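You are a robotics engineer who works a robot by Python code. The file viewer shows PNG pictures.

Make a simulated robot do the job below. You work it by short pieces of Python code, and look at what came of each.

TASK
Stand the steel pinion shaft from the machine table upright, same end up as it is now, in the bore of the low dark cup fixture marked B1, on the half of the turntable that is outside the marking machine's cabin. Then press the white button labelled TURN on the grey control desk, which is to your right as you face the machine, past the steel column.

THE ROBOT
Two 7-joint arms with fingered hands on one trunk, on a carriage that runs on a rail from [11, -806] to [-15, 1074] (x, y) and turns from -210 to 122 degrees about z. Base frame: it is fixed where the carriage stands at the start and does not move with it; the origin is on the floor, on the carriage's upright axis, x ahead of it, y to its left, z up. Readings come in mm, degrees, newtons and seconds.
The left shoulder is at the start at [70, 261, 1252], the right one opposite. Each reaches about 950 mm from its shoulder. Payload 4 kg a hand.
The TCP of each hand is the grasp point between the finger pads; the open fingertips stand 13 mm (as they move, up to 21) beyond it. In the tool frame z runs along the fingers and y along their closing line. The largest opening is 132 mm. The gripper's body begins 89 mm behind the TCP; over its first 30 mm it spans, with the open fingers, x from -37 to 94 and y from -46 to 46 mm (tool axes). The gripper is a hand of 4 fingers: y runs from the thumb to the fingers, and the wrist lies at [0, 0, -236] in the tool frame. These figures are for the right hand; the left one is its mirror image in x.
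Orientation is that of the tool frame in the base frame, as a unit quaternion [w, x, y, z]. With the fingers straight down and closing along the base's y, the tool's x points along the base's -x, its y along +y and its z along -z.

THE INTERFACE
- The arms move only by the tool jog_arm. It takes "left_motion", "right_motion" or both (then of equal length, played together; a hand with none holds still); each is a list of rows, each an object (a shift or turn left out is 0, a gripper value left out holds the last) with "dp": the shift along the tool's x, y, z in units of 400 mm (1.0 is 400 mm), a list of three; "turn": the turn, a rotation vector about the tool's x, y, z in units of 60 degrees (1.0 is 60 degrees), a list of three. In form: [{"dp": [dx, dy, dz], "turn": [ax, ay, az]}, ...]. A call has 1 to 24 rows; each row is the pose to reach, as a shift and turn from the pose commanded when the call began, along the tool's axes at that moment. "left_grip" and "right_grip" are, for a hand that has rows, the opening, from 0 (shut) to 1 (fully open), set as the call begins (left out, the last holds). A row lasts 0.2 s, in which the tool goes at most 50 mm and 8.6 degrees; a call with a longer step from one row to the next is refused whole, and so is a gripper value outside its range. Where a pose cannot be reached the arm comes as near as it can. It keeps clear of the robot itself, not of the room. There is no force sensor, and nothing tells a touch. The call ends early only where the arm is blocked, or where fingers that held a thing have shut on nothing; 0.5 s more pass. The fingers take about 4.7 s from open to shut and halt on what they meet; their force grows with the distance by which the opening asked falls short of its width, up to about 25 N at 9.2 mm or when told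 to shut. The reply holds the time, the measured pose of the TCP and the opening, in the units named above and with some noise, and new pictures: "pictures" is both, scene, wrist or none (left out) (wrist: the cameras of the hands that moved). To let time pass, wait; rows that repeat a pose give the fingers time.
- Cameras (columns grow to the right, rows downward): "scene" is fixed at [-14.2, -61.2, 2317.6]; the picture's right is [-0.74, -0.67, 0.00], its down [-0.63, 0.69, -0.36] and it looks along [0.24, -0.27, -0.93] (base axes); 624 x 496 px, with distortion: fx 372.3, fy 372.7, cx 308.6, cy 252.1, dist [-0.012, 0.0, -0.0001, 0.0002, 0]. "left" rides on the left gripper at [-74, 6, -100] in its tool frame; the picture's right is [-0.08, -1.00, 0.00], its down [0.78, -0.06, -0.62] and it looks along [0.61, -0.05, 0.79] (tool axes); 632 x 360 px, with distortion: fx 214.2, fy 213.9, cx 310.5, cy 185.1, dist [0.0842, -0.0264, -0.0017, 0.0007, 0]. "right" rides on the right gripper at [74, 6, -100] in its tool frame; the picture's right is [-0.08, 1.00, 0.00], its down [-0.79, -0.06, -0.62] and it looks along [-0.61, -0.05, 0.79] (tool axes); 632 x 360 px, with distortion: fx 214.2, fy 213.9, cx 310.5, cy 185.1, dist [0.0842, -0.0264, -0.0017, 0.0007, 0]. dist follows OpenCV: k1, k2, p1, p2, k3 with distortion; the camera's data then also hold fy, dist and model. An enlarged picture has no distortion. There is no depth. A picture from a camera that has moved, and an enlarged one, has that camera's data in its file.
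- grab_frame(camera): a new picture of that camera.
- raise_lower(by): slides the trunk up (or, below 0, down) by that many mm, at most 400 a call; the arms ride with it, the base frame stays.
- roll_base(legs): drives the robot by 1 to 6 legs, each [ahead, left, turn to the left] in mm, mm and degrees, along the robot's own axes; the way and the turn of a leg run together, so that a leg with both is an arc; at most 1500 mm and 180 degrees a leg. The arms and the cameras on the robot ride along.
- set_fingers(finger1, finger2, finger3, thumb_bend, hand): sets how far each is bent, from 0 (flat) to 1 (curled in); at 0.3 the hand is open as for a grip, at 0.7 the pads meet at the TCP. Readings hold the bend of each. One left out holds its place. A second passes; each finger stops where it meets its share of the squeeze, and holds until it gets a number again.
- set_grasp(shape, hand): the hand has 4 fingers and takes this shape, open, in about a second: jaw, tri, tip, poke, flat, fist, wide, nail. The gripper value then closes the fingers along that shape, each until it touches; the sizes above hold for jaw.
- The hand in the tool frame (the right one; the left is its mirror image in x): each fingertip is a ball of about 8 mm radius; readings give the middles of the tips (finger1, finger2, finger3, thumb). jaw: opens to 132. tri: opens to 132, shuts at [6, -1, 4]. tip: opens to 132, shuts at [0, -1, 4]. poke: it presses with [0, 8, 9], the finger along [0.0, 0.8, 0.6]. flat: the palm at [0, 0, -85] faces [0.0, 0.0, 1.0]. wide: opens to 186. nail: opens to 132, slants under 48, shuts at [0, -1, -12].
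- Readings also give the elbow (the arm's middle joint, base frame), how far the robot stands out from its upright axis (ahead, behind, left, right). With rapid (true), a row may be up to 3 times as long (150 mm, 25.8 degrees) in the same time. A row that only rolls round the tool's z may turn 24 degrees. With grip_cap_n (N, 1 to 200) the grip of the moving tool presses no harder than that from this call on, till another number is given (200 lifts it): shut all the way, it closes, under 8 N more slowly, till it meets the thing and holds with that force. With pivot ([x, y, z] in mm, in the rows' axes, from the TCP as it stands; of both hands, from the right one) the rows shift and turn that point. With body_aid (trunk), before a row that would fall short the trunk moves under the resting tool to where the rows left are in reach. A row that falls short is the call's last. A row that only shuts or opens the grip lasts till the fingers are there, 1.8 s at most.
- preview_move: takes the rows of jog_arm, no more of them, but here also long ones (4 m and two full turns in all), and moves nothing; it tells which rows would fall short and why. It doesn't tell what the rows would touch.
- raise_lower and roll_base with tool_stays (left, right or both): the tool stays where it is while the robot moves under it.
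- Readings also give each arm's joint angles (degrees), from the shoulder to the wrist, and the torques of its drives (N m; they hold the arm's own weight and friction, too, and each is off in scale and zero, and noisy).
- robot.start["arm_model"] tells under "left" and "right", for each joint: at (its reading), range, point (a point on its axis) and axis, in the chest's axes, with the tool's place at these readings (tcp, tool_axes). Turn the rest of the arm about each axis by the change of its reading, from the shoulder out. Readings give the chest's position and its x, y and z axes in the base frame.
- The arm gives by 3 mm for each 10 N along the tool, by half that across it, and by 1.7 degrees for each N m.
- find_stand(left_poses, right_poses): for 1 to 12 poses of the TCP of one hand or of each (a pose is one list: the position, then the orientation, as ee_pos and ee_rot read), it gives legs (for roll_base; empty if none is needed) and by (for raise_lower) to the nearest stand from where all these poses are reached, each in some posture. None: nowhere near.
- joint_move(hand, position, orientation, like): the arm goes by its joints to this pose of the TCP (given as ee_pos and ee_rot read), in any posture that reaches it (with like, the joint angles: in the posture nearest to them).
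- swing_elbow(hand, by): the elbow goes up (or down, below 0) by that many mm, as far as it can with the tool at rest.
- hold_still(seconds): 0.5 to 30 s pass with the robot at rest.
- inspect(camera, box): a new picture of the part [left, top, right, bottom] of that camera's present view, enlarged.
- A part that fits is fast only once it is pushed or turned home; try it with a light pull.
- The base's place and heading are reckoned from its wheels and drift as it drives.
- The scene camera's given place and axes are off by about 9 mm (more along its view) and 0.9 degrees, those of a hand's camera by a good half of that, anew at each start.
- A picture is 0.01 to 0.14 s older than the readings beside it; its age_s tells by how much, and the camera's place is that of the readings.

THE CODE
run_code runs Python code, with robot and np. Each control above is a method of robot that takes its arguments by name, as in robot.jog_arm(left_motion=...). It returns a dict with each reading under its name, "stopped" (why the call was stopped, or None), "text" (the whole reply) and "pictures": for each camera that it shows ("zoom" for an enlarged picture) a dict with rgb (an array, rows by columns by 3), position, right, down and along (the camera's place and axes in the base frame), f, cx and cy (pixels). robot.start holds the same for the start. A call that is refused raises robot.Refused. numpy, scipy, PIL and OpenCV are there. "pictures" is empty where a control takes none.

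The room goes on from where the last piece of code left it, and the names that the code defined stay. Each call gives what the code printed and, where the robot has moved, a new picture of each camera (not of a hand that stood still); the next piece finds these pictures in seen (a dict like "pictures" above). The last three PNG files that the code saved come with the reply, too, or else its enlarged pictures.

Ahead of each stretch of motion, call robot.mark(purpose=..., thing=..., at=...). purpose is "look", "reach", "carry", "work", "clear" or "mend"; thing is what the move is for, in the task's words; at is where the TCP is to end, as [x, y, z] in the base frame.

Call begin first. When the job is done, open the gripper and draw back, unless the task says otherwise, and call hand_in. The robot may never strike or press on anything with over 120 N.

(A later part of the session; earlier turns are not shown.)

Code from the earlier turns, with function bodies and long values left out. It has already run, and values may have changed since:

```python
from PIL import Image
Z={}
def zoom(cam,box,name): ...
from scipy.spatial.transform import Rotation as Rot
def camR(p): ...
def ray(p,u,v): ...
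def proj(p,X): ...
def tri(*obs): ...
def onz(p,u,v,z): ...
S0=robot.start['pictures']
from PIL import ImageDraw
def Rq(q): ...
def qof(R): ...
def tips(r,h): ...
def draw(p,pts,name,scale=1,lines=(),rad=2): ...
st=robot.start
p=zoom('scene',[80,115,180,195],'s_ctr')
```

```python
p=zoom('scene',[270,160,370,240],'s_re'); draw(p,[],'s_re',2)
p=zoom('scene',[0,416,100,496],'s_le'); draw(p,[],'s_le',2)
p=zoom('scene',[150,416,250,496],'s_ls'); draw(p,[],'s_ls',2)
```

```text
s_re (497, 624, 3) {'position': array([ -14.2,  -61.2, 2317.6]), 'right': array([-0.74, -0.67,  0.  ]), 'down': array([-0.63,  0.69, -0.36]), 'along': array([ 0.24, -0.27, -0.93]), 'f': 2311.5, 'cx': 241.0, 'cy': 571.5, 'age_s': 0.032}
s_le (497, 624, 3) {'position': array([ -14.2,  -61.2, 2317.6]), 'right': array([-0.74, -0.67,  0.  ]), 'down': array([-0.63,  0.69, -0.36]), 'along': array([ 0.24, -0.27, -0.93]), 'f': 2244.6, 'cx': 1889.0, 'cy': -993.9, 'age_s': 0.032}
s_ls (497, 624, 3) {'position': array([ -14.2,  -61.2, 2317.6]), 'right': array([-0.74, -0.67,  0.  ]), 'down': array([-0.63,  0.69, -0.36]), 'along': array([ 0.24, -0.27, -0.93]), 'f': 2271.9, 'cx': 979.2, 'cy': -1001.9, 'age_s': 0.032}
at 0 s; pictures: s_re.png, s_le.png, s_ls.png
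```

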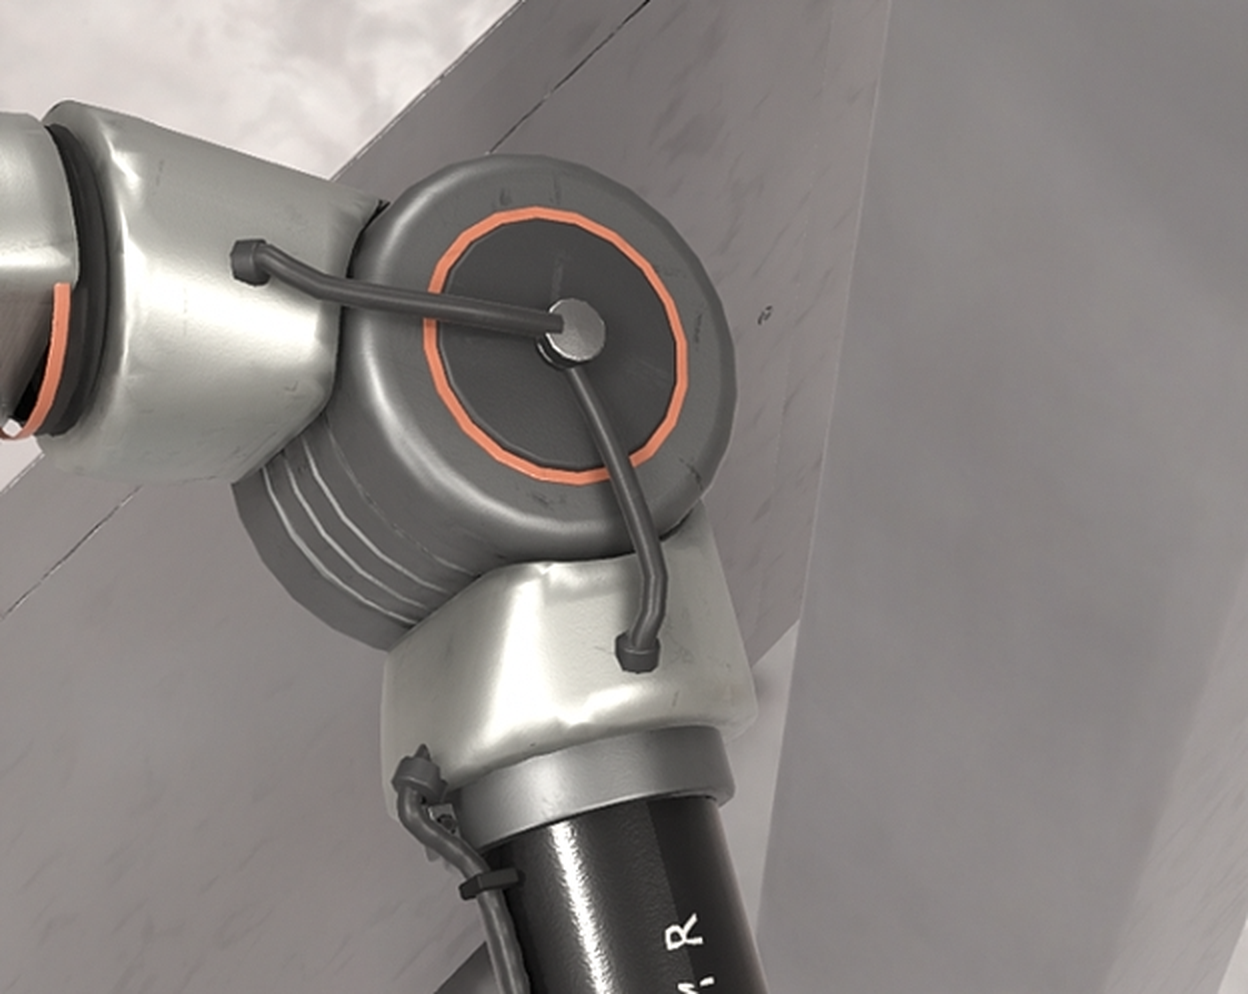

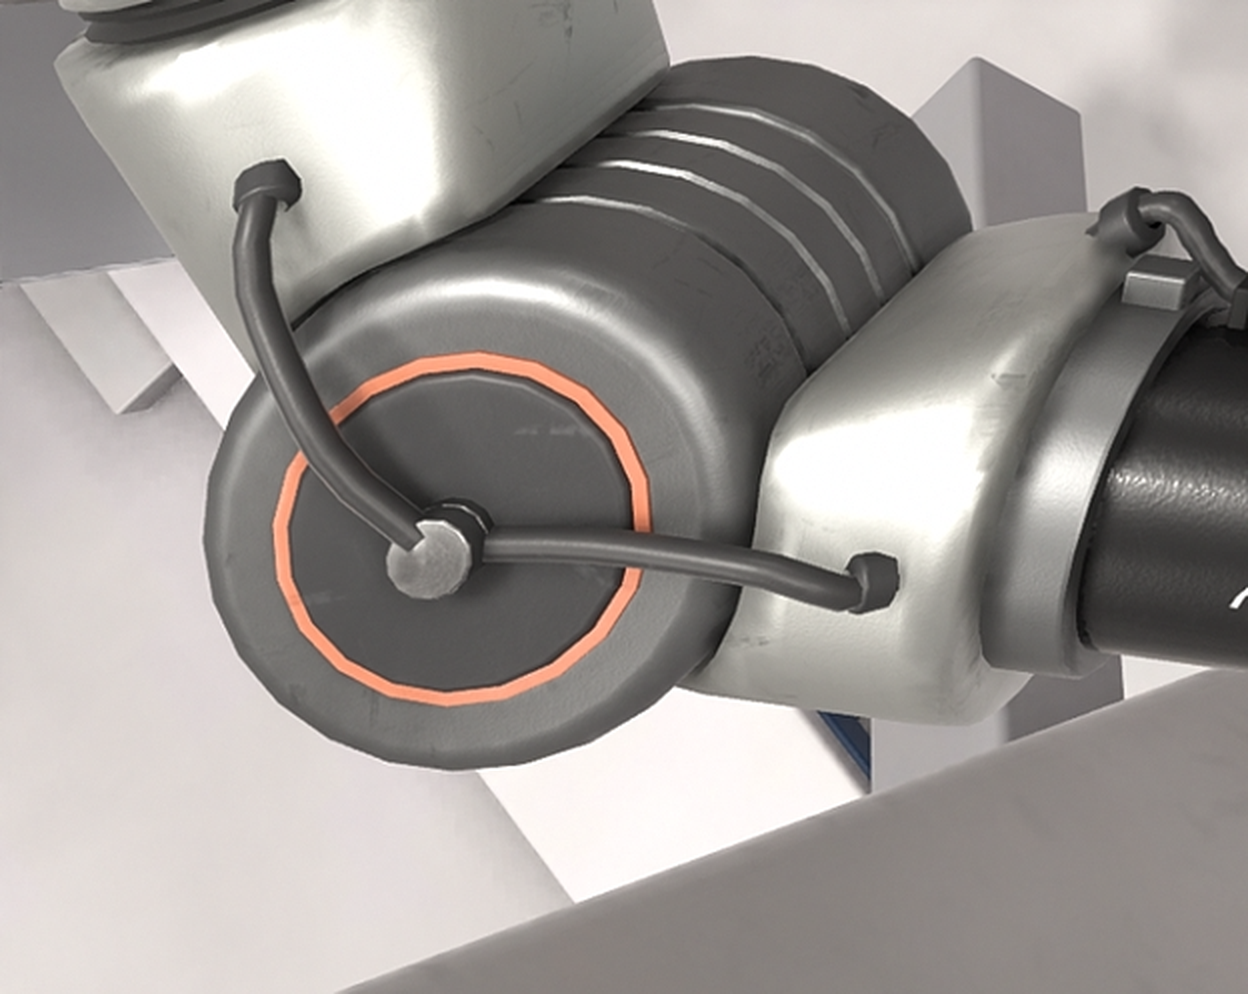

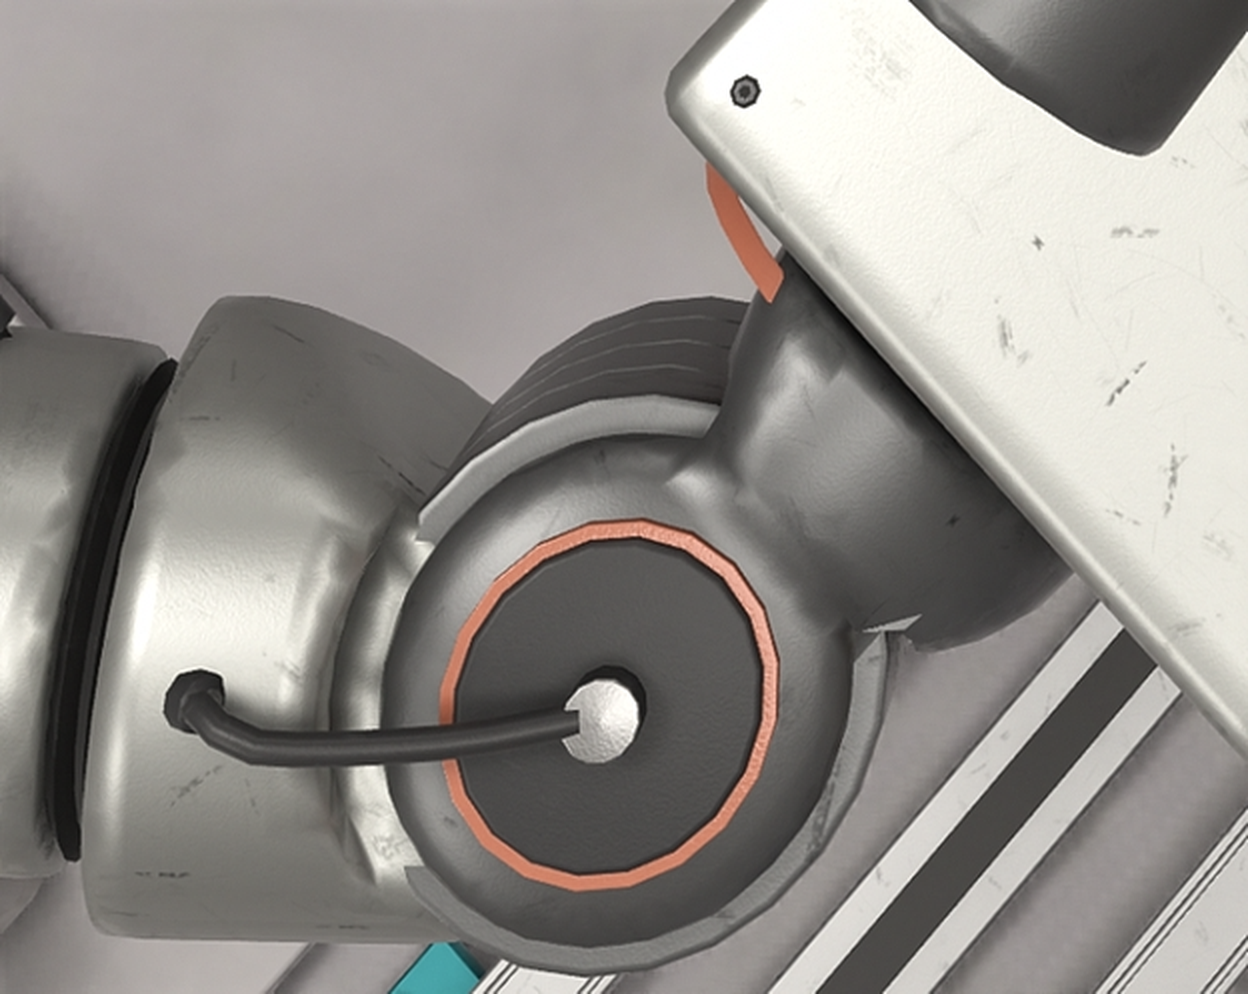

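```python
from scipy.optimize import least_squares
AM=robot.start['arm_model']
def h2(u,v): return ((u+.5)/2-.5,(v+.5)/2-.5)
OBS=[]  # (point, pic, u, v, sigma px)
def add(n,pic,u,v,s=1.,two=True):
    if two: u,v=h2(u,v)
    OBS.append((n,pic,u,v,s))
for i,(a,b) in enumerate([((478,571),(814,316)),((604,582),(715,258)),((719,513),(559,254)),((753,406),(445,306)),((688,324),(442,380)),((565,313),(542,433)),((452,379),(686,436)),((415,486),(798,390))]):
    add(f'c{i}','s_ctr',*a);add(f'c{i}','r_ctr',*b)
for i,(a,b) in enumerate([((308,219),(410,321)),((269,293),(658,230)),((172,269),(800,420))]):
    add(f'h{i}','s_cup',*a,two=False);add(f'h{i}','r_cup2',*b)
add('cup','s_cup',216.5,213,1.5,two=False);add('cup','r_cup2',624,529,1.5)
add('top','s_shaft2',294,372,2);add('top','r_shaft',435,282,1.5,two=False)
add('stk','s_lh',954,580,1.5);add('stk','r_shaft',344,64,1.5,two=False);add('stk','l_shaft',126,12,5,two=False)
add('post','s_lh',453,766);add('post','l_post',323,411)
add('pe0','s_lh',992,884,3);add('pe0','l_post',712,417,2)
add('pe1','s_lh',885,978,3);add('pe1','l_post',582,410,2)
for i,(a,b) in enumerate([((718,398),(841,431)),((946,571),(745,553)),((420,592),(677,369)),((475,550),(720,395)),((515,581),(703,421)),((667,703),(645,507)),((707,735),(630,528))]):
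    add(f'f{i}','s_col',*a);add(f'f{i}','l_col',*b)
add('stk2','s_a',608,298,1,two=False);Z['r_0']=S0['right'];add('stk2','r_0',46,181,1,two=False)
Z['s_0']=S0['scene'];Z['l_0']=S0['left']
ch=np.array([0,0,1252.])
KN=[]  # known points (fn of extra params)
tr=tips(st,'right');tl=tips(st,'left')
for X,pic,uv in [(tr[3],'s_rh',(978,333)),(tr[0],'s_rh',(548,848)),(tl[3],'s_lh',(917,338))]:
    KN.append((lambda e,X=X:X,pic,*h2(*uv),4))
def jp(h,j,sg,k): 
    return lambda e: ch+np.array(AM[h]['point'][j])+sg*e[k]*np.array(AM[h]['axis'][j])
KN+= [(jp('right',1,-1,0),'s_col',*h2(117,965),2),(jp('left',1,1,0),'s_ls',*h2(601,720),3),(jp('right',3,1,1),'s_re',*h2(575,330),4),(jp('left',3,-1,1),'s_le',*h2(428,560),4)]
CI={'s':0,'l':1,'r':2}
def corr(p,c):
    R=camR(p);R2=R@Rot.from_rotvec(np.radians(c[3:6])).as_matrix()
    q=dict(p);q['position']=np.array(p['position'])+R@c[:3];q['right'],q['down'],q['along']=R2.T;return q
def solveBA(verbose=True):
    global CAL,PT,EX
    names=sorted({o[0] for o in OBS})
    X0=[tri(*[(Z[o[1]],o[2],o[3]) for o in OBS if o[0]==n])[0] for n in names]
    def res(x):
        C=x[:18].reshape(3,6);e=x[18:20];P=dict(zip(names,x[20:].reshape(-1,3)))
        cz={k:corr(Z[k],C[CI[k[0]]]) for k in {o[1] for o in OBS}|{o[1] for o in KN}}
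        r=[(proj(cz[pic],P[n])[0]-[u,v])/s for n,pic,u,v,s in OBS]
        r+=[(proj(cz[pic],f(e))[0]-[u,v])/s for f,pic,u,v,s in KN]
        r+=[C[0]/[6,6,10,.6,.6,.6],C[1]/[3,3,4,.35,.35,.35],C[2]/[3,3,4,.35,.35,.35]]
        for g in ([f'c{i}' for i in range(8)],['h0','h1','h2'],['stk','stk2'],['f0','f1'],['f3','f4','f5','f6']):
            z=np.array([P[k][2] for k in g]);r.append((z-z.mean())/.3)
        return np.concatenate(r)
    s=least_squares(res,np.r_[np.zeros(18),80,80,np.ravel(X0)],loss='soft_l1')
    CAL=s.x[:18].reshape(3,6);EX=s.x[18:20];PT=dict(zip(names,s.x[20:].reshape(-1,3)))
    sd=np.sqrt(np.diag(np.linalg.inv(s.jac.T@s.jac)))
    if verbose:
        print(CAL,EX);print(sd[:18].reshape(3,6))
        for i,n in enumerate(names):print(n,PT[n],sd[20+3*i:23+3*i])
        rr=res(s.x)
        print([(o[0] if isinstance(o[0],str) else 'K',o[1],rr[2*i:2*i+2].round(1).tolist()) for i,o in enumerate(OBS+KN) if np.abs(rr[2*i:2*i+2]).max()>1])
solveBA()
def C(n): return corr(Z[n],CAL[CI[n[0]]])
```

```text
[[ -3.68   2.87 -10.31  -0.19  -0.41  -0.27]
 [ -0.36   0.3   -6.9    0.08   0.19   0.21]
 [  7.75   0.78   2.78   0.02   0.4    0.11]] [62.57 59.88]
[[4.3  3.99 5.63 0.2  0.24 0.11]
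 [2.18 2.73 3.8  0.3  0.19 0.33]
 [2.37 1.97 3.72 0.24 0.17 0.12]]
c0 [1287.23 -184.35  913.35] [7.88 2.83 7.57]
c1 [1249.41 -212.78  913.34] [7.65 2.9  7.57]
c2 [1242.5  -259.59  913.36] [7.62 3.11 7.57]
c3 [1270.8  -297.44  913.35] [7.81 3.34 7.58]
c4 [1317.94 -303.96  913.33] [8.12 3.43 7.58]
c5 [1356.06 -275.77  913.35] [8.36 3.32 7.59]
c6 [1362.9  -229.05  913.33] [8.38 3.11 7.59]
c7 [1334.48 -191.15  913.35] [8.18 2.92 7.58]
cup [ 876.11 -123.44  978.25] [5.12 2.02 6.51]
f0 [   77.99 -1247.94    44.82] [ 6.62 16.32 23.66]
f1 [ -158.74 -1250.9     44.83] [ 8.19 16.38 23.67]
f2 [ 157.19 -936.56   38.82] [ 6.02 11.96 21.65]
f3 [ 142.79 -977.36   87.68] [ 5.95 12.06 20.7 ]
f4 [ 101.14 -978.37   87.68] [ 6.11 12.07 20.7 ]
f5 [ -54.46 -980.04   87.68] [ 6.95 12.08 20.7 ]
f6 [ -94.9  -980.11   87.68] [ 7.21 12.08 20.7 ]
h0 [ 854.95 -164.02  936.49] [4.68 2.2  6.56]
h1 [ 832.37 -111.91  936.5 ] [4.5  1.94 6.56]
h2 [893.02 -79.09 936.49] [4.9  1.91 6.55]
pe0 [607.05 352.96 932.54] [2.56 2.6  5.74]
pe1 [606.94 387.8  936.5 ] [2.48 2.63 5.35]
post [ 647.27  371.96 1125.48] [2.15 2.03 3.32]
stk [697.31 310.18 915.89] [3.   2.36 5.4 ]
stk2 [ 715.43 -802.09  915.89] [3.91 6.64 5.41]
top [ 718.77  223.29 1086.38] [3.12 1.79 4.87]
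[]
at 0 s; pictures: none, as the robot has not moved
```

```python
def circ(c,r,n=64):
    a=np.linspace(0,2*np.pi,n);return np.c_[c[0]+r*np.cos(a),c[1]+r*np.sin(a),np.full(n,c[2])]
def tang(p,u,v,c):
    o,d=ray(p,u,v);t=-np.dot(o[:2]-c[:2],d[:2])/np.dot(d[:2],d[:2]);X=o+t*d
    return round(float(np.linalg.norm(X[:2]-c[:2])),1),round(float(X[2]),1)
def fitrz(p,uvs,c,z0):
    def f(x): return [np.linalg.norm(onz(p,*h2(u,v),x[1])[:2]-c[:2])-x[0] for u,v in uvs]
    s=least_squares(f,[25,z0]);return s.x,s.fun
T=PT['top'];ps=C('s_shaft2')
print('top face',fitrz(ps,[(138,400),(330,222),(449,345),(260,522)],T,1086))
print('hole cham',fitrz(ps,[(188,390),(315,270),(399,350),(272,473)],T,1086))
print('top journal',fitrz(ps,[(468,345),(440,255),(420,455),(330,524)],T,1086))
print('journal foot',fitrz(ps,[(588,400),(560,310),(565,490),(500,555)],T,1056))
print('2nd top',fitrz(ps,[(643,400),(600,290),(610,510),(520,597)],T,1046))
print('2nd foot',fitrz(ps,[(755,450),(720,350),(720,570),(620,655)],T,1010))
print('gear top',fitrz(ps,[(645,254),(800,350),(823,470),(780,595),(668,692),(535,740)],T,1010))
print('gear bot',fitrz(ps,[(978,440),(1005,555),(968,670),(865,772),(735,812)],T,950))
print('foot',fitrz(ps,[(1008,535),(1025,600),(1005,672),(950,740),(880,770)],T,915))
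pc=C('r_cup2');K=PT['cup']
print('cup chamfer',fitrz(pc,[(496,535),(630,443),(754,520),(620,611)],K,978))
print('cup bore',fitrz(pc,[(510,520),(736,505),(620,584)],K,970))
print('cup outer',fitrz(pc,[(444,535),(630,400),(804,515)],K,978))
print('flange',fitrz(pc,[(346,385),(620,194),(857,350)],K,940))
print('base',fitrz(pc,[(259,370),(620,103),(936,320)],K,930))
sc=C('s_col');lc=C('l_col')
print('col foot',onz(sc,*h2(150,622),35),onz(sc,*h2(247,515),35),onz(lc,*h2(612,260),35),onz(lc,*h2(680,135),35))
print('col edges',[ray(C('s_c'),u,v) for u,v in [(452,0),(293,0),(415,0)]])
for z in (950,1000,1050,1100): print(z,onz(C('s_desk'),208,267,z),onz(C('s_desk'),67,240,z-15),onz(C('s_desk'),363,443,z-15))
print([onz(sc,*h2(*uv),45) for uv in [(718,398),(946,571),(836,261),(1062,427)]])
print('cabin',onz(C('s_a'),450,160,913),onz(C('s_a'),30,490,913))
for z in (1200,1250,1300,1350,1400): print(z,onz(C('s_a'),410,3,z),onz(C('s_a'),0,283,z))
print('table edge',onz(C('s_b'),147,374,915),onz(C('s_b'),520,0,915))
p=zoom('left',[560,270,632,340],'l_desk'); draw(p,[],'l_desk',1)
```

```text
top face (array([  21.12, 1086.68]), array([-0.08,  0.17,  0.06, -0.16]))
hole cham (array([  14.31, 1086.71]), array([-0.05,  0.14,  0.09, -0.17]))
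top journal (array([  24.13, 1088.16]), array([ 0.42,  0.01, -0.19, -0.24]))
journal foot (array([  23.56, 1052.91]), array([-0.3 ,  0.09,  0.32, -0.11]))
2nd top (array([  28.27, 1047.77]), array([ 0.13,  0.02,  0.07, -0.22]))
2nd foot (array([  28.26, 1014.67]), array([-0.13,  0.1 ,  0.22, -0.2 ]))
gear top (array([  36.04, 1010.88]), array([-0.06,  0.29,  0.2 ,  0.37, -0.93,  0.13]))
gear bot (array([ 35.25, 951.46]), array([-0.11, -0.05,  0.04,  0.03,  0.1 ]))
foot (array([ 23.29, 918.94]), array([-0.05, -0.01, -0.21,  0.29, -0.01]))
cup chamfer (array([ 26.26, 978.44]), array([ 0.04, -0.07,  0.1 , -0.07]))
cup bore (array([ 23.21, 973.78]), array([-0.21,  0.27, -0.05]))
cup outer (array([ 36.88, 976.8 ]), array([-0.02,  0.  ,  0.01]))
flange (array([ 55.23, 937.25]), array([-0.11,  0.02,  0.09]))
base (array([ 73.77, 930.21]), array([ 0.14, -0.03, -0.11]))
col foot [ 308.42 -762.2    35.  ] [ 310.09 -891.84   35.  ] [ 306.08 -752.56   35.  ] [ 466.92 -749.78   35.  ]
col edges [(array([ -15.78,  -54.  , 2326.19]), array([ 0.29, -0.79, -0.54])), (array([ -15.78,  -54.  , 2326.19]), array([ 0.46, -0.68, -0.57])), (array([ -15.78,  -54.  , 2326.19]), array([ 0.33, -0.77, -0.55]))]
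950 [   13.36 -1256.12   950.  ] [  175.63 -1177.73   935.  ] [ -269.93 -1180.29   935.  ]
1000 [   12.3  -1212.44  1000.  ] [  168.75 -1137.34   985.  ] [ -260.8  -1139.81   985.  ]
1050 [   11.25 -1168.76  1050.  ] [  161.87 -1096.95  1035.  ] [ -251.66 -1099.33  1035.  ]
1100 [   10.19 -1125.09  1100.  ] [  154.99 -1056.57  1085.  ] [ -242.53 -1058.85  1085.  ]
[array([   78.03, -1247.98,    45.  ]), array([ -158.75, -1250.71,    45.  ]), array([   79.97, -1424.28,    45.  ]), array([ -156.22, -1427.15,    45.  ])]
cabin [1293.62 -838.64  913.  ] [1277.1   362.55  913.  ]
1200 [1430.11 -928.12 1200.  ] [1426.31   91.5  1200.  ]
1250 [1365.92 -889.31 1250.  ] [1362.28   85.04 1250.  ]
1300 [1301.72 -850.5  1300.  ] [1298.26   78.58 1300.  ]
1350 [1237.53 -811.69 1350.  ] [1234.23   72.12 1350.  ]
1400 [1173.33 -772.89 1400.  ] [1170.21   65.66 1400.  ]
table edge [625.43 514.63 915.  ] [ 675.33 -478.99  915.  ]
l_desk (357, 632, 3) {'position': array([ 686.2,  291.1, 1297.1]), 'right': array([ 0.08, -1.  ,  0.  ]), 'down': array([-0.79, -0.06,  0.62]), 'along': array([-0.61, -0.05, -0.79]), 'f': 1102.5, 'cx': -997.2, 'cy': -413.1, 'age_s': 0.044}
at 0 s; pictures: l_desk.png
```

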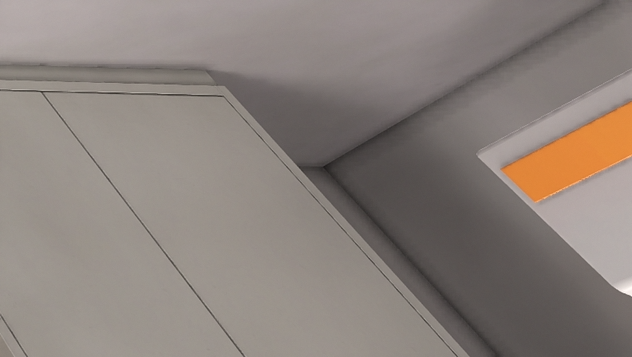

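```python
lp=C('l_post')
print('left col',[onz(lp,*h2(*uv),30) for uv in [(310,310),(365,530),(150,300)]])
print('desk corner',tri((C('s_desk'),320,478),(C('l_desk'),478,153)),tri((C('s_desk'),363,443),(C('l_desk'),620,291)))
print('sensor lens',tri((C('s_lh'),*h2(685,628)),(lp,*h2(693,118))))
pcs=C('s_cup')
def fitrz1(p,uvs,c,z0,r):
    def f(x): return [np.linalg.norm(onz(p,u,v,x[0])[:2]-c[:2])-r for u,v in uvs]
    s=least_squares(f,[z0]);return s.x,s.fun
print('bore floor',fitrz1(pcs,[(208,235),(220,215),(245,208)],K,940,23.2))
q=[0,0,1,0]
L=[[719,223,1074]+q,[719,223,1160]+q,[876,-123,1160]+q,[876,-123,1100]+q]
r=robot.find_stand(left_poses=L);print(r['text'] if r else r)
def frame(z,y):
    z=np.array(z,float);z/=np.linalg.norm(z);y=np.array(y,float);y-=z*(y@z);y/=np.linalg.norm(y)
    return Rot.from_matrix(np.c_[np.cross(y,z),y,z])
Rb=frame([0,-0.8,-0.6],[0,0.6,-0.8])
r=robot.find_stand(left_poses=L,right_poses=[[11,-1190,1025]+qof(Rb)]*4);print(r['text'] if r else r)
def FK(h,qd):
    m=AM[h];R=np.eye(3);t=np.zeros(3);P=[]
    for j in range(7):
        p=np.array(m['point'][j]);a=np.array(m['axis'][j]);a=a/np.linalg.norm(a)
        P.append(R@p+t)
        Rj=Rot.from_rotvec(a*np.radians(qd[j]-m['at'][j])).as_matrix()
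        t=t+R@(p-Rj@p);R=R@Rj
    return R@np.array(m['tcp'])+t,R@np.array(m['tool_axes']).T,np.array(P)
def IK(h,pos,R,base,q0,w=0.02):
    bx,by,th,bz=base;B=Rot.from_euler('z',th,degrees=True);o=np.array([bx,by,bz])
    pc=B.inv().apply(np.array(pos)-o);Rc=(B.inv()*R).as_matrix();rg=np.array(AM[h]['range'])
    def f(q):
        p,Rm,_=FK(h,q);return np.r_[p-pc,300*Rot.from_matrix(Rm@Rc.T).as_rotvec(),w*(q-q0)]
    s=least_squares(f,np.clip(q0,rg[:,0]+.1,rg[:,1]-.1),bounds=(rg[:,0],rg[:,1]))
    P=B.apply(FK(h,s.x)[2])+o
    return s.x,np.linalg.norm(s.fun[:6]),P
Rd=Rq(q);q0=np.array(AM['left']['at'])
for th,by in [(0,0),(-10,0),(-20,0),(-30,0),(-45,0),(-60,0),(-60,-100),(-60,-200)]:
    q0,e,P=IK('left',[613,286,1197],Rd,(0,by,th,1252),q0);print(th,by,q0,round(e,1),P[3])
for X in L+[[500,100,1190]]:
    q0,e,P=IK('left',X[:3],Rd,(0,-200,-60,1252),q0);print(X[:3],q0,round(e,1),P[3])
```

```text
left col [array([465.87, 858.66,  30.  ]), array([274.97, 852.14,  30.  ]), array([463.29, 998.54,  30.  ])]
desk corner (array([ -275.29, -1194.37,   814.19]), [1.6, 1.6]) (array([ -268.74, -1182.35,   934.39]), [1.9, 1.9])
sensor lens (array([ 678.13,  336.38, 1041.36]), [0.1, 0.1])
bore floor (array([937.49]), array([-1.18,  0.88,  0.07]))
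legs: [[1.9, -136.4, 0.0], [0.0, 0.0, -60.0]]
by: 100.0
legs: [[4.0, -286.4, 0.0], [0.0, 0.0, -60.0]]
by: 0.0
0 0 [ 99.42  39.79 -75.3   70.66 -89.86 111.92 -58.16] 0.0 [ 370.28  476.17 1309.88]
-10 0 [ 99.16  55.92 -73.99  81.35 -88.23 114.06 -53.46] 0.0 [ 390.83  492.33 1297.74]
-20 0 [103.45  72.36 -77.77  89.83 -85.62 115.   -51.11] 0.0 [ 401.75  499.52 1291.51]
-30 0 [ 170.     86.17 -144.43   95.69  -83.14  115.    -51.26] 4.1 [ 404.57  495.68 1289.97]
-45 0 [ 168.87   87.4  -147.     82.16  -89.73  115.    -51.66] 170.3 [ 519.54  374.88 1280.22]
-60 0 [ 170.     75.66 -147.      2.   -120.77  115.   -118.5 ] 249.1 [ 592.38  209.53 1354.58]
-60 -100 [ 170.     76.59 -113.52    2.   -164.    115.   -122.73] 243.4 [ 585.22  119.92 1362.47]
-60 -200 [ 170.     77.09 -122.64    2.   -164.    115.   -125.65] 264.1 [ 588.23   17.75 1356.38]
[719, 223, 1074] [ 170.     86.65 -109.93    2.   -164.    106.99 -121.13] 158.2 [ 591.37   38.21 1300.57]
[719, 223, 1160] [ 170.     78.68 -111.45    2.   -164.    113.56 -121.95] 162.1 [ 586.95   24.65 1350.17]
[876, -123, 1160] [ 148.99   87.31 -122.97   52.54 -104.62  111.84  -68.38] 0.0 [ 600.86   23.21 1280.73]
[876, -123, 1100] [ 146.16   91.59 -126.37   56.3  -102.4   105.58  -66.52] 0.0 [ 596.05   35.94 1254.04]
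[500, 100, 1190] [ 85.61 147.   -61.31 112.96 -75.65 115.   -60.27] 59.5 [ 309.    238.78 1289.77]
at 0 s; pictures: scene
```

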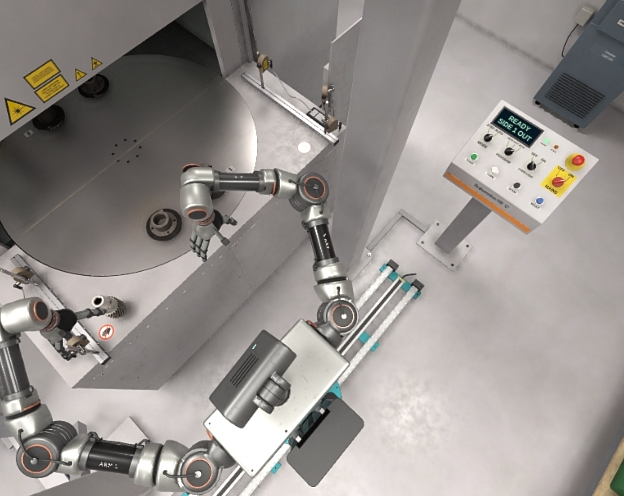

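```python
def path_test(th,by,bz,verbose=True):
    q0=np.array(AM['left']['at']);out=[]
    seq=[([613,286,1197],(0,0,0,z)) for z in np.linspace(1252,bz,4)]
    seq+=[([613,286,1197],(0,0,t,bz)) for t in np.linspace(0,th,12)[1:]]
    seq+=[([613,286,1197],(0,b,th,bz)) for b in np.linspace(0,by,6)[1:]]
    W=np.array([[613,286,1197],[719,223,1150],[719,223,1074],[719,223,1160],[876,-123,1160],[876,-123,1100],[876,-123,1170],[540,-330,1190]],float)
    marks={3,9,14,19}
    for a,b in zip(W[:-1],W[1:]):
        seq+=[(a+(b-a)*s,(0,by,th,bz)) for s in np.linspace(0,1,6)[1:]];marks.add(len(seq)-1)
    for i,(X,b) in enumerate(seq):
        q0,e,P=IK('left',X,Rd,b,q0)
        if i in marks: print('  ',np.array(X),np.round(b),q0.round(),round(e,1),P[3].round())
for c in [(-55,-280,1402),(-55,-280,1452),(-50,-250,1452)]:
    print(c);path_test(*c)
```

```text
(-55, -280, 1402)
   [ 613  286 1197] [   0.    0.    0. 1402.] [ 86.  44. -78.  78. -95.  98. -56.] 0.0 [ 360.  497. 1389.]
   [ 613  286 1197] [   0.    0.  -30. 1402.] [ 82.  95. -78. 104. -88.  94. -52.] 0.0 [ 375.  516. 1409.]
   [ 613  286 1197] [   0.    0.  -55. 1402.] [ 85. 138. -85. 109. -86.  91. -65.] 0.0 [ 329.  458. 1426.]
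   [ 613  286 1197] [   0. -280.  -55. 1402.] [  86.  143.  -87.   64.  -87.   92. -114.] 0.0 [ 297.  183. 1422.]
   [ 719.  223. 1150.] [   0 -280  -55 1402] [  91.  128.  -93.   56.  -89.   88. -107.] 0.0 [ 393.  159. 1399.]
   [ 719.  223. 1074.] [   0 -280  -55 1402] [  99.  127. -104.   54.  -90.   81. -108.] 0.0 [ 398.  155. 1362.]
   [ 719.  223. 1160.] [   0 -280  -55 1402] [  90.  128.  -91.   56.  -89.   89. -107.] 0.0 [ 393.  159. 1403.]
   [ 876. -123. 1160.] [   0 -280  -55 1402] [ 89.  92. -91.  54. -89.  89. -72.] 0.0 [ 572.   10. 1401.]
   [ 876. -123. 1100.] [   0 -280  -55 1402] [ 83.  91. -97.  53. -82.  79. -73.] 0.0 [ 575.    4. 1395.]
   [ 876. -123. 1170.] [   0 -280  -55 1402] [ 90.  92. -89.  54. -91.  91. -72.] 0.0 [ 572.   10. 1402.]
   [ 540. -330. 1190.] [   0 -280  -55 1402] [ 92.  90. -87. 125. -87.  94.   1.] 0.0 [ 578.   -1. 1404.]
(-55, -280, 1452)
   [ 613  286 1197] [   0.    0.    0. 1452.] [ 82.  44. -80.  78. -97.  93. -56.] 0.0 [ 357.  498. 1417.]
   [ 613  286 1197] [   0.    0.  -30. 1452.] [ 76.  95. -81. 104. -90.  86. -52.] 0.0 [ 375.  516. 1458.]
   [ 613  286 1197] [   0.    0.  -55. 1452.] [ 79. 138. -92. 109. -85.  78. -65.] 0.0 [ 335.  454. 1501.]
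   [ 613  286 1197] [   0. -280.  -55. 1452.] [  84.  143.  -98.   65.  -81.   82. -114.] 0.0 [ 300.  183. 1475.]
   [ 719.  223. 1150.] [   0 -280  -55 1452] [  90.  127. -103.   55.  -82.   79. -108.] 0.0 [ 399.  157. 1446.]
   [ 719.  223. 1074.] [   0 -280  -55 1452] [ 100.  125. -116.   51.  -83.   73. -109.] 0.0 [ 409.  149. 1405.]
   [ 719.  223. 1160.] [   0 -280  -55 1452] [  89.  127. -102.   55.  -82.   80. -107.] 0.0 [ 398.  157. 1450.]
   [ 876. -123. 1160.] [   0 -280  -55 1452] [ 87.  91. -99.  54. -83.  81. -73.] 0.0 [ 574.    6. 1446.]
   [ 876. -123. 1100.] [   0 -280  -55 1452] [  81.   88. -105.   51.  -74.   71.  -75.] 0.0 [ 581.   -7. 1437.]
   [ 876. -123. 1170.] [   0 -280  -55 1452] [ 88.  91. -98.  54. -84.  82. -73.] 0.0 [ 573.    7. 1447.]
   [ 540. -330. 1190.] [   0 -280  -55 1452] [ 89.  90. -94. 125. -93.  86.   1.] 0.0 [ 578.   -1. 1449.]
(-50, -250, 1452)
   [ 613  286 1197] [   0.    0.    0. 1452.] [ 82.  44. -80.  78. -97.  93. -56.] 0.0 [ 357.  498. 1417.]
   [ 613  286 1197] [   0.    0.  -27. 1452.] [ 77.  91. -80. 102. -91.  87. -51.] 0.0 [ 377.  519. 1451.]
   [ 613  286 1197] [   0.    0.  -50. 1452.] [ 78. 130. -90. 109. -86.  78. -61.] 0.0 [ 345.  471. 1498.]
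   [ 613  286 1197] [   0. -250.  -50. 1452.] [  83.  138.  -96.   74.  -82.   81. -105.] 0.0 [ 288.  234. 1482.]
   [ 719.  223. 1150.] [   0 -250  -50 1452] [  87.  121. -102.   63.  -82.   77.  -99.] 0.0 [ 394.  207. 1455.]
   [ 719.  223. 1074.] [   0 -250  -50 1452] [  95.  119. -118.   59.  -80.   69. -101.] 0.0 [ 408.  200. 1424.]
   [ 719.  223. 1160.] [   0 -250  -50 1452] [  86.  121. -101.   64.  -82.   78.  -99.] 0.0 [ 393.  207. 1458.]
   [ 876. -123. 1160.] [   0 -250  -50 1452] [ 86.  80. -96.  52. -84.  81. -69.] 0.0 [ 582.   25. 1442.]
   [ 876. -123. 1100.] [   0 -250  -50 1452] [ 78.  78. -99.  49. -78.  73. -71.] 0.0 [ 587.   14. 1425.]
   [ 876. -123. 1170.] [   0 -250  -50 1452] [ 87.  80. -96.  52. -85.  83. -69.] 0.0 [ 582.   26. 1444.]
   [ 540. -330. 1190.] [   0 -250  -50 1452] [ 90.  76. -94. 119. -92.  86.   4.] 0.0 [ 594.   -3. 1449.]
at 0 s; pictures: none, as the robot has not moved
```

```python
from scipy.spatial.transform import Slerp
from math import comb
CMD={h:[ch+np.array(AM[h]['tcp']),Rot.from_matrix(np.array(AM[h]['tool_axes']).T)] for h in ('left','right')}
def ease(n):
    t=np.arange(1,n+1)/n; return 0.35*t+0.65*(3*t**2-2*t**3)
def bez(P,s):
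    P=np.array(P,float);n=len(P)-1
    return sum(comb(n,i)*np.outer((1-s)**(n-i)*s**i,P[i]) for i in range(n+1))
def poses(h,ctrl,R1,n,start=None):
    p0,R0=start or CMD[h]
    ss=np.linspace(0,1,400);B=bez([p0]+list(ctrl),ss);Lc=np.r_[0,np.cumsum(np.linalg.norm(np.diff(B,axis=0),axis=1))]+ss*1e-6
    e=ease(n);P=np.c_[[np.interp(e*Lc[-1],Lc,B[:,k]) for k in range(3)]].T
    Rs=Slerp([0,1],Rot.concatenate([R0,R1 if R1 is not None else R0]))(np.clip(e,0,1))
    return [(P[i],Rs[i]) for i in range(n)]
def rows(h,ps):
    p0,R0=CMD[h]
    return [{'dp':(R0.inv().apply(p-p0)/400).tolist(),'turn':(np.degrees((R0.inv()*R).as_rotvec())/60).tolist()} for p,R in ps]
def show(r,h):
    print('t',r['time'],'stopped',r['stopped'])
    for k in ('ee_pos','ee_rot','width','bend','fingertips','joint angles','joint torques','elbow'):print(' ',h,k,r[h+'_'+k])
    print('  cmd',CMD[h][0],'tool z',Rq(r[h+'_ee_rot']).apply([0,0,1])*100,'base',r['robot x, y, heading'],r['chest position'])
def move(h,ps,**kw):
    r=robot.jog_arm(**{h+'_motion':rows(h,ps)},**kw)
    CMD[h]=[np.array(ps[-1][0]),ps[-1][1]]
    show(r,h)
    if r['stopped'] or 'short' in r['text']: print(r['text'])
    return r
def yaw(a): return Rot.from_euler('z',a,degrees=True)*Rd
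ps=poses('left',[[700,223,1200],[719,223,1150]],yaw(90),15)
pv=robot.preview_move(left_motion=rows('left',ps));print(pv['text'])
```

```text
every row is in reach
left fingertips at the last pose, as now bent (base frame): [[645.0, 246.0, 1145.0], [645.0, 223.0, 1145.0], [645.0, 200.0, 1145.0], [795.0, 223.0, 1146.0]]
at 0 s; pictures: scene
```

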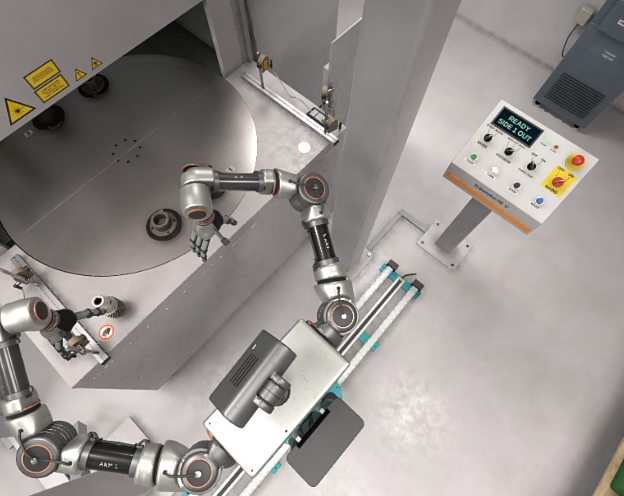

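```python
robot.mark(purpose='reach',thing='steel pinion shaft',at=[719,223,1074])
r1=move('left',ps,left_grip=0.68)
p=zoom('left',[200,20,440,200],'l_hov'); draw(p,[],'l_hov',2)
```

```text
t 3.4 stopped None
  left ee_pos [719.0, 223.0, 1149.5]
  left ee_rot [0.0, 0.708, -0.706, -0.001]
  left width 89.0
  left bend [0.43, 0.43, 0.43, 0.44]
  left fingertips [[-23.8, 53.4, 4.3], [0.1, 53.1, 4.7], [23.2, 53.5, 4.3], [0.5, -54.9, 4.1]]
  left joint angles [101.9, 20.1, -91.9, 38.6, -84.8, 100.1, 18.9]
  left joint torques [24.92, -2.2, 5.07, -1.96, 0.64, -0.11, -0.04]
  left elbow [421.4, 359.3, 1327.3]
  cmd [ 719.  223. 1150.] tool z [  -0.14    0.14 -100.  ] base [-2.7, -0.7, 0.0] [0.3, -0.2, 1252.0]
l_hov (357, 632, 3) {'position': array([ 712.7,  298.2, 1249.5]), 'right': array([1.  , 0.08, 0.  ]), 'down': array([ 0.06, -0.79,  0.62]), 'along': array([ 0.05, -0.61, -0.79]), 'f': 441.1, 'cx': 297.8, 'cy': 326.6, 'age_s': 0.049}
at 3 s; pictures: scene, left, l_hov.png
```

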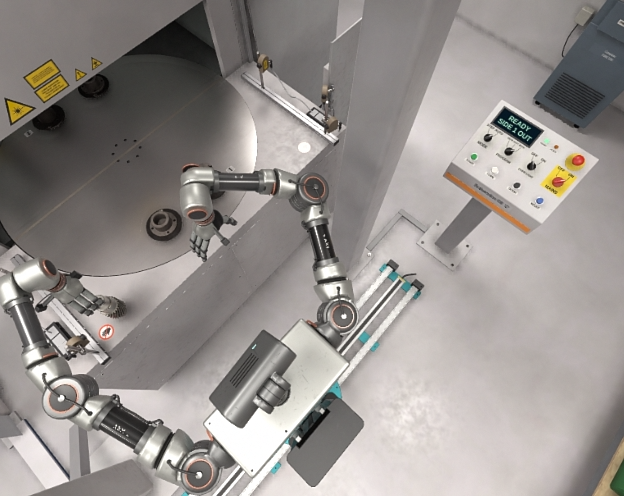

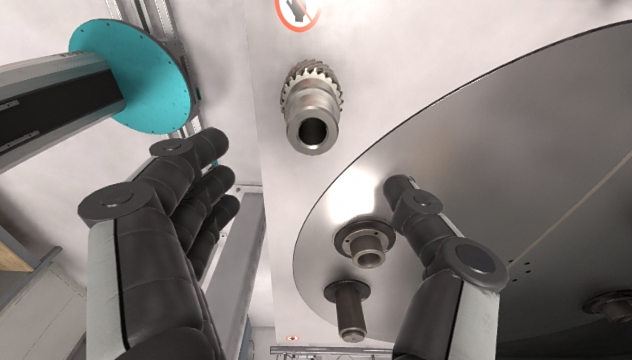

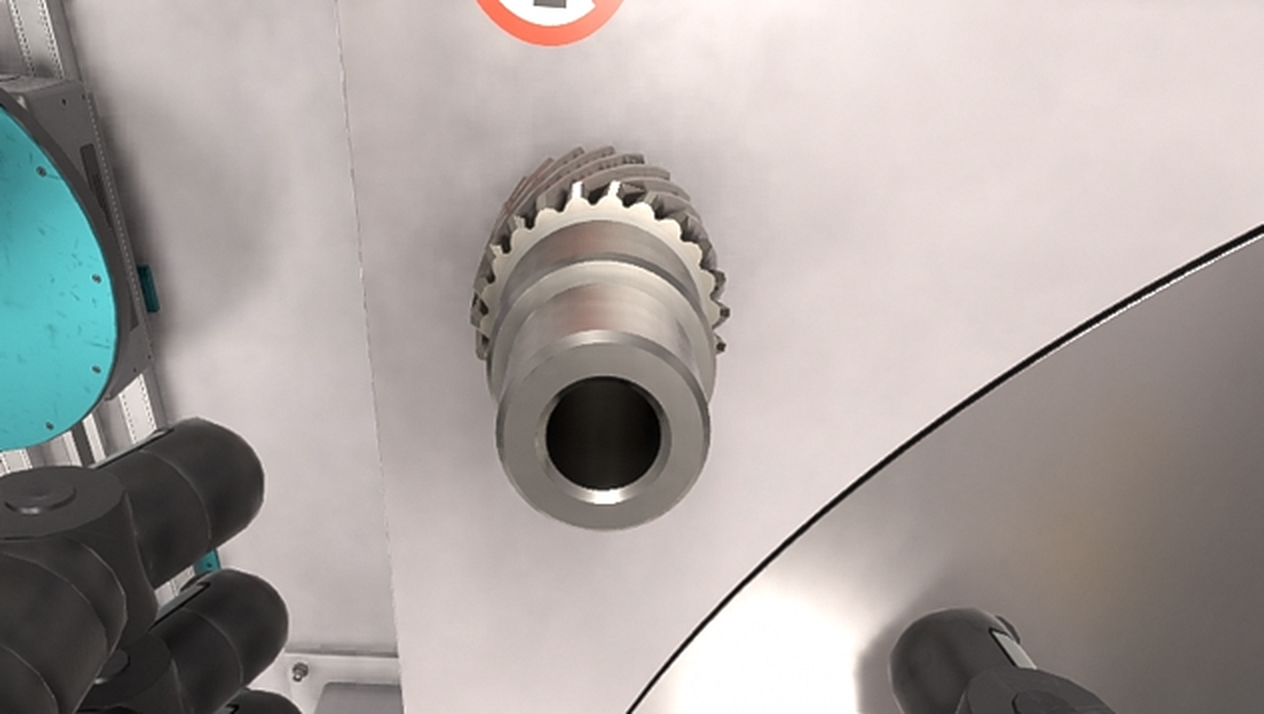

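```python
p=zoom('left',[320,212,420,272],'l_cup1'); draw(p,[],'l_cup1',2)
p=zoom('left',[262,100,362,160],'l_top1'); draw(p,[],'l_top1',2)
p=zoom('left',[470,240,570,300],'l_ctr1'); draw(C('l_ctr1'),[PT[f'c{i}'] for i in range(8)],'l_ctr1',2)
print((proj(C('l_ctr1'),[PT[f'c{i}'] for i in range(8)])+.5)*2-.5)
print((proj(C('l_cup1'),[PT[k] for k in ('h0','h1','h2','cup')])+.5)*2-.5)
print((proj(C('l_top1'),[PT['top']])+.5)*2-.5)
```

```text
l_cup1 (357, 632, 3) {'position': array([ 712.7,  298.2, 1249.5]), 'right': array([1.  , 0.08, 0.  ]), 'down': array([ 0.06, -0.79,  0.62]), 'along': array([ 0.05, -0.61, -0.79]), 'f': 1284.3, 'cx': -33.7, 'cy': -158.7, 'age_s': 0.049}
l_top1 (357, 632, 3) {'position': array([ 712.7,  298.2, 1249.5]), 'right': array([1.  , 0.08, 0.  ]), 'down': array([ 0.06, -0.79,  0.62]), 'along': array([ 0.05, -0.61, -0.79]), 'f': 1296.4, 'cx': 307.2, 'cy': 508.3, 'age_s': 0.049}
l_ctr1 (357, 632, 3) {'position': array([ 712.7,  298.2, 1249.5]), 'right': array([1.  , 0.08, 0.  ]), 'down': array([ 0.06, -0.79,  0.62]), 'along': array([ 0.05, -0.61, -0.79]), 'f': 1319.6, 'cx': -901.6, 'cy': -320.6, 'age_s': 0.049}
[[552.1  269.69]
 [321.   333.52]
 [183.92 440.44]
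 [210.31 524.87]
 [373.28 544.5 ]
 [585.3  492.  ]
 [736.43 390.28]
 [729.5  295.09]]
[[424.57 528.81]
 [363.83 371.03]
 [706.08 278.78]
 [610.79 600.66]]
[[609.15 428.5 ]]
at 3 s; pictures: l_cup1.png, l_top1.png, l_ctr1.png
```

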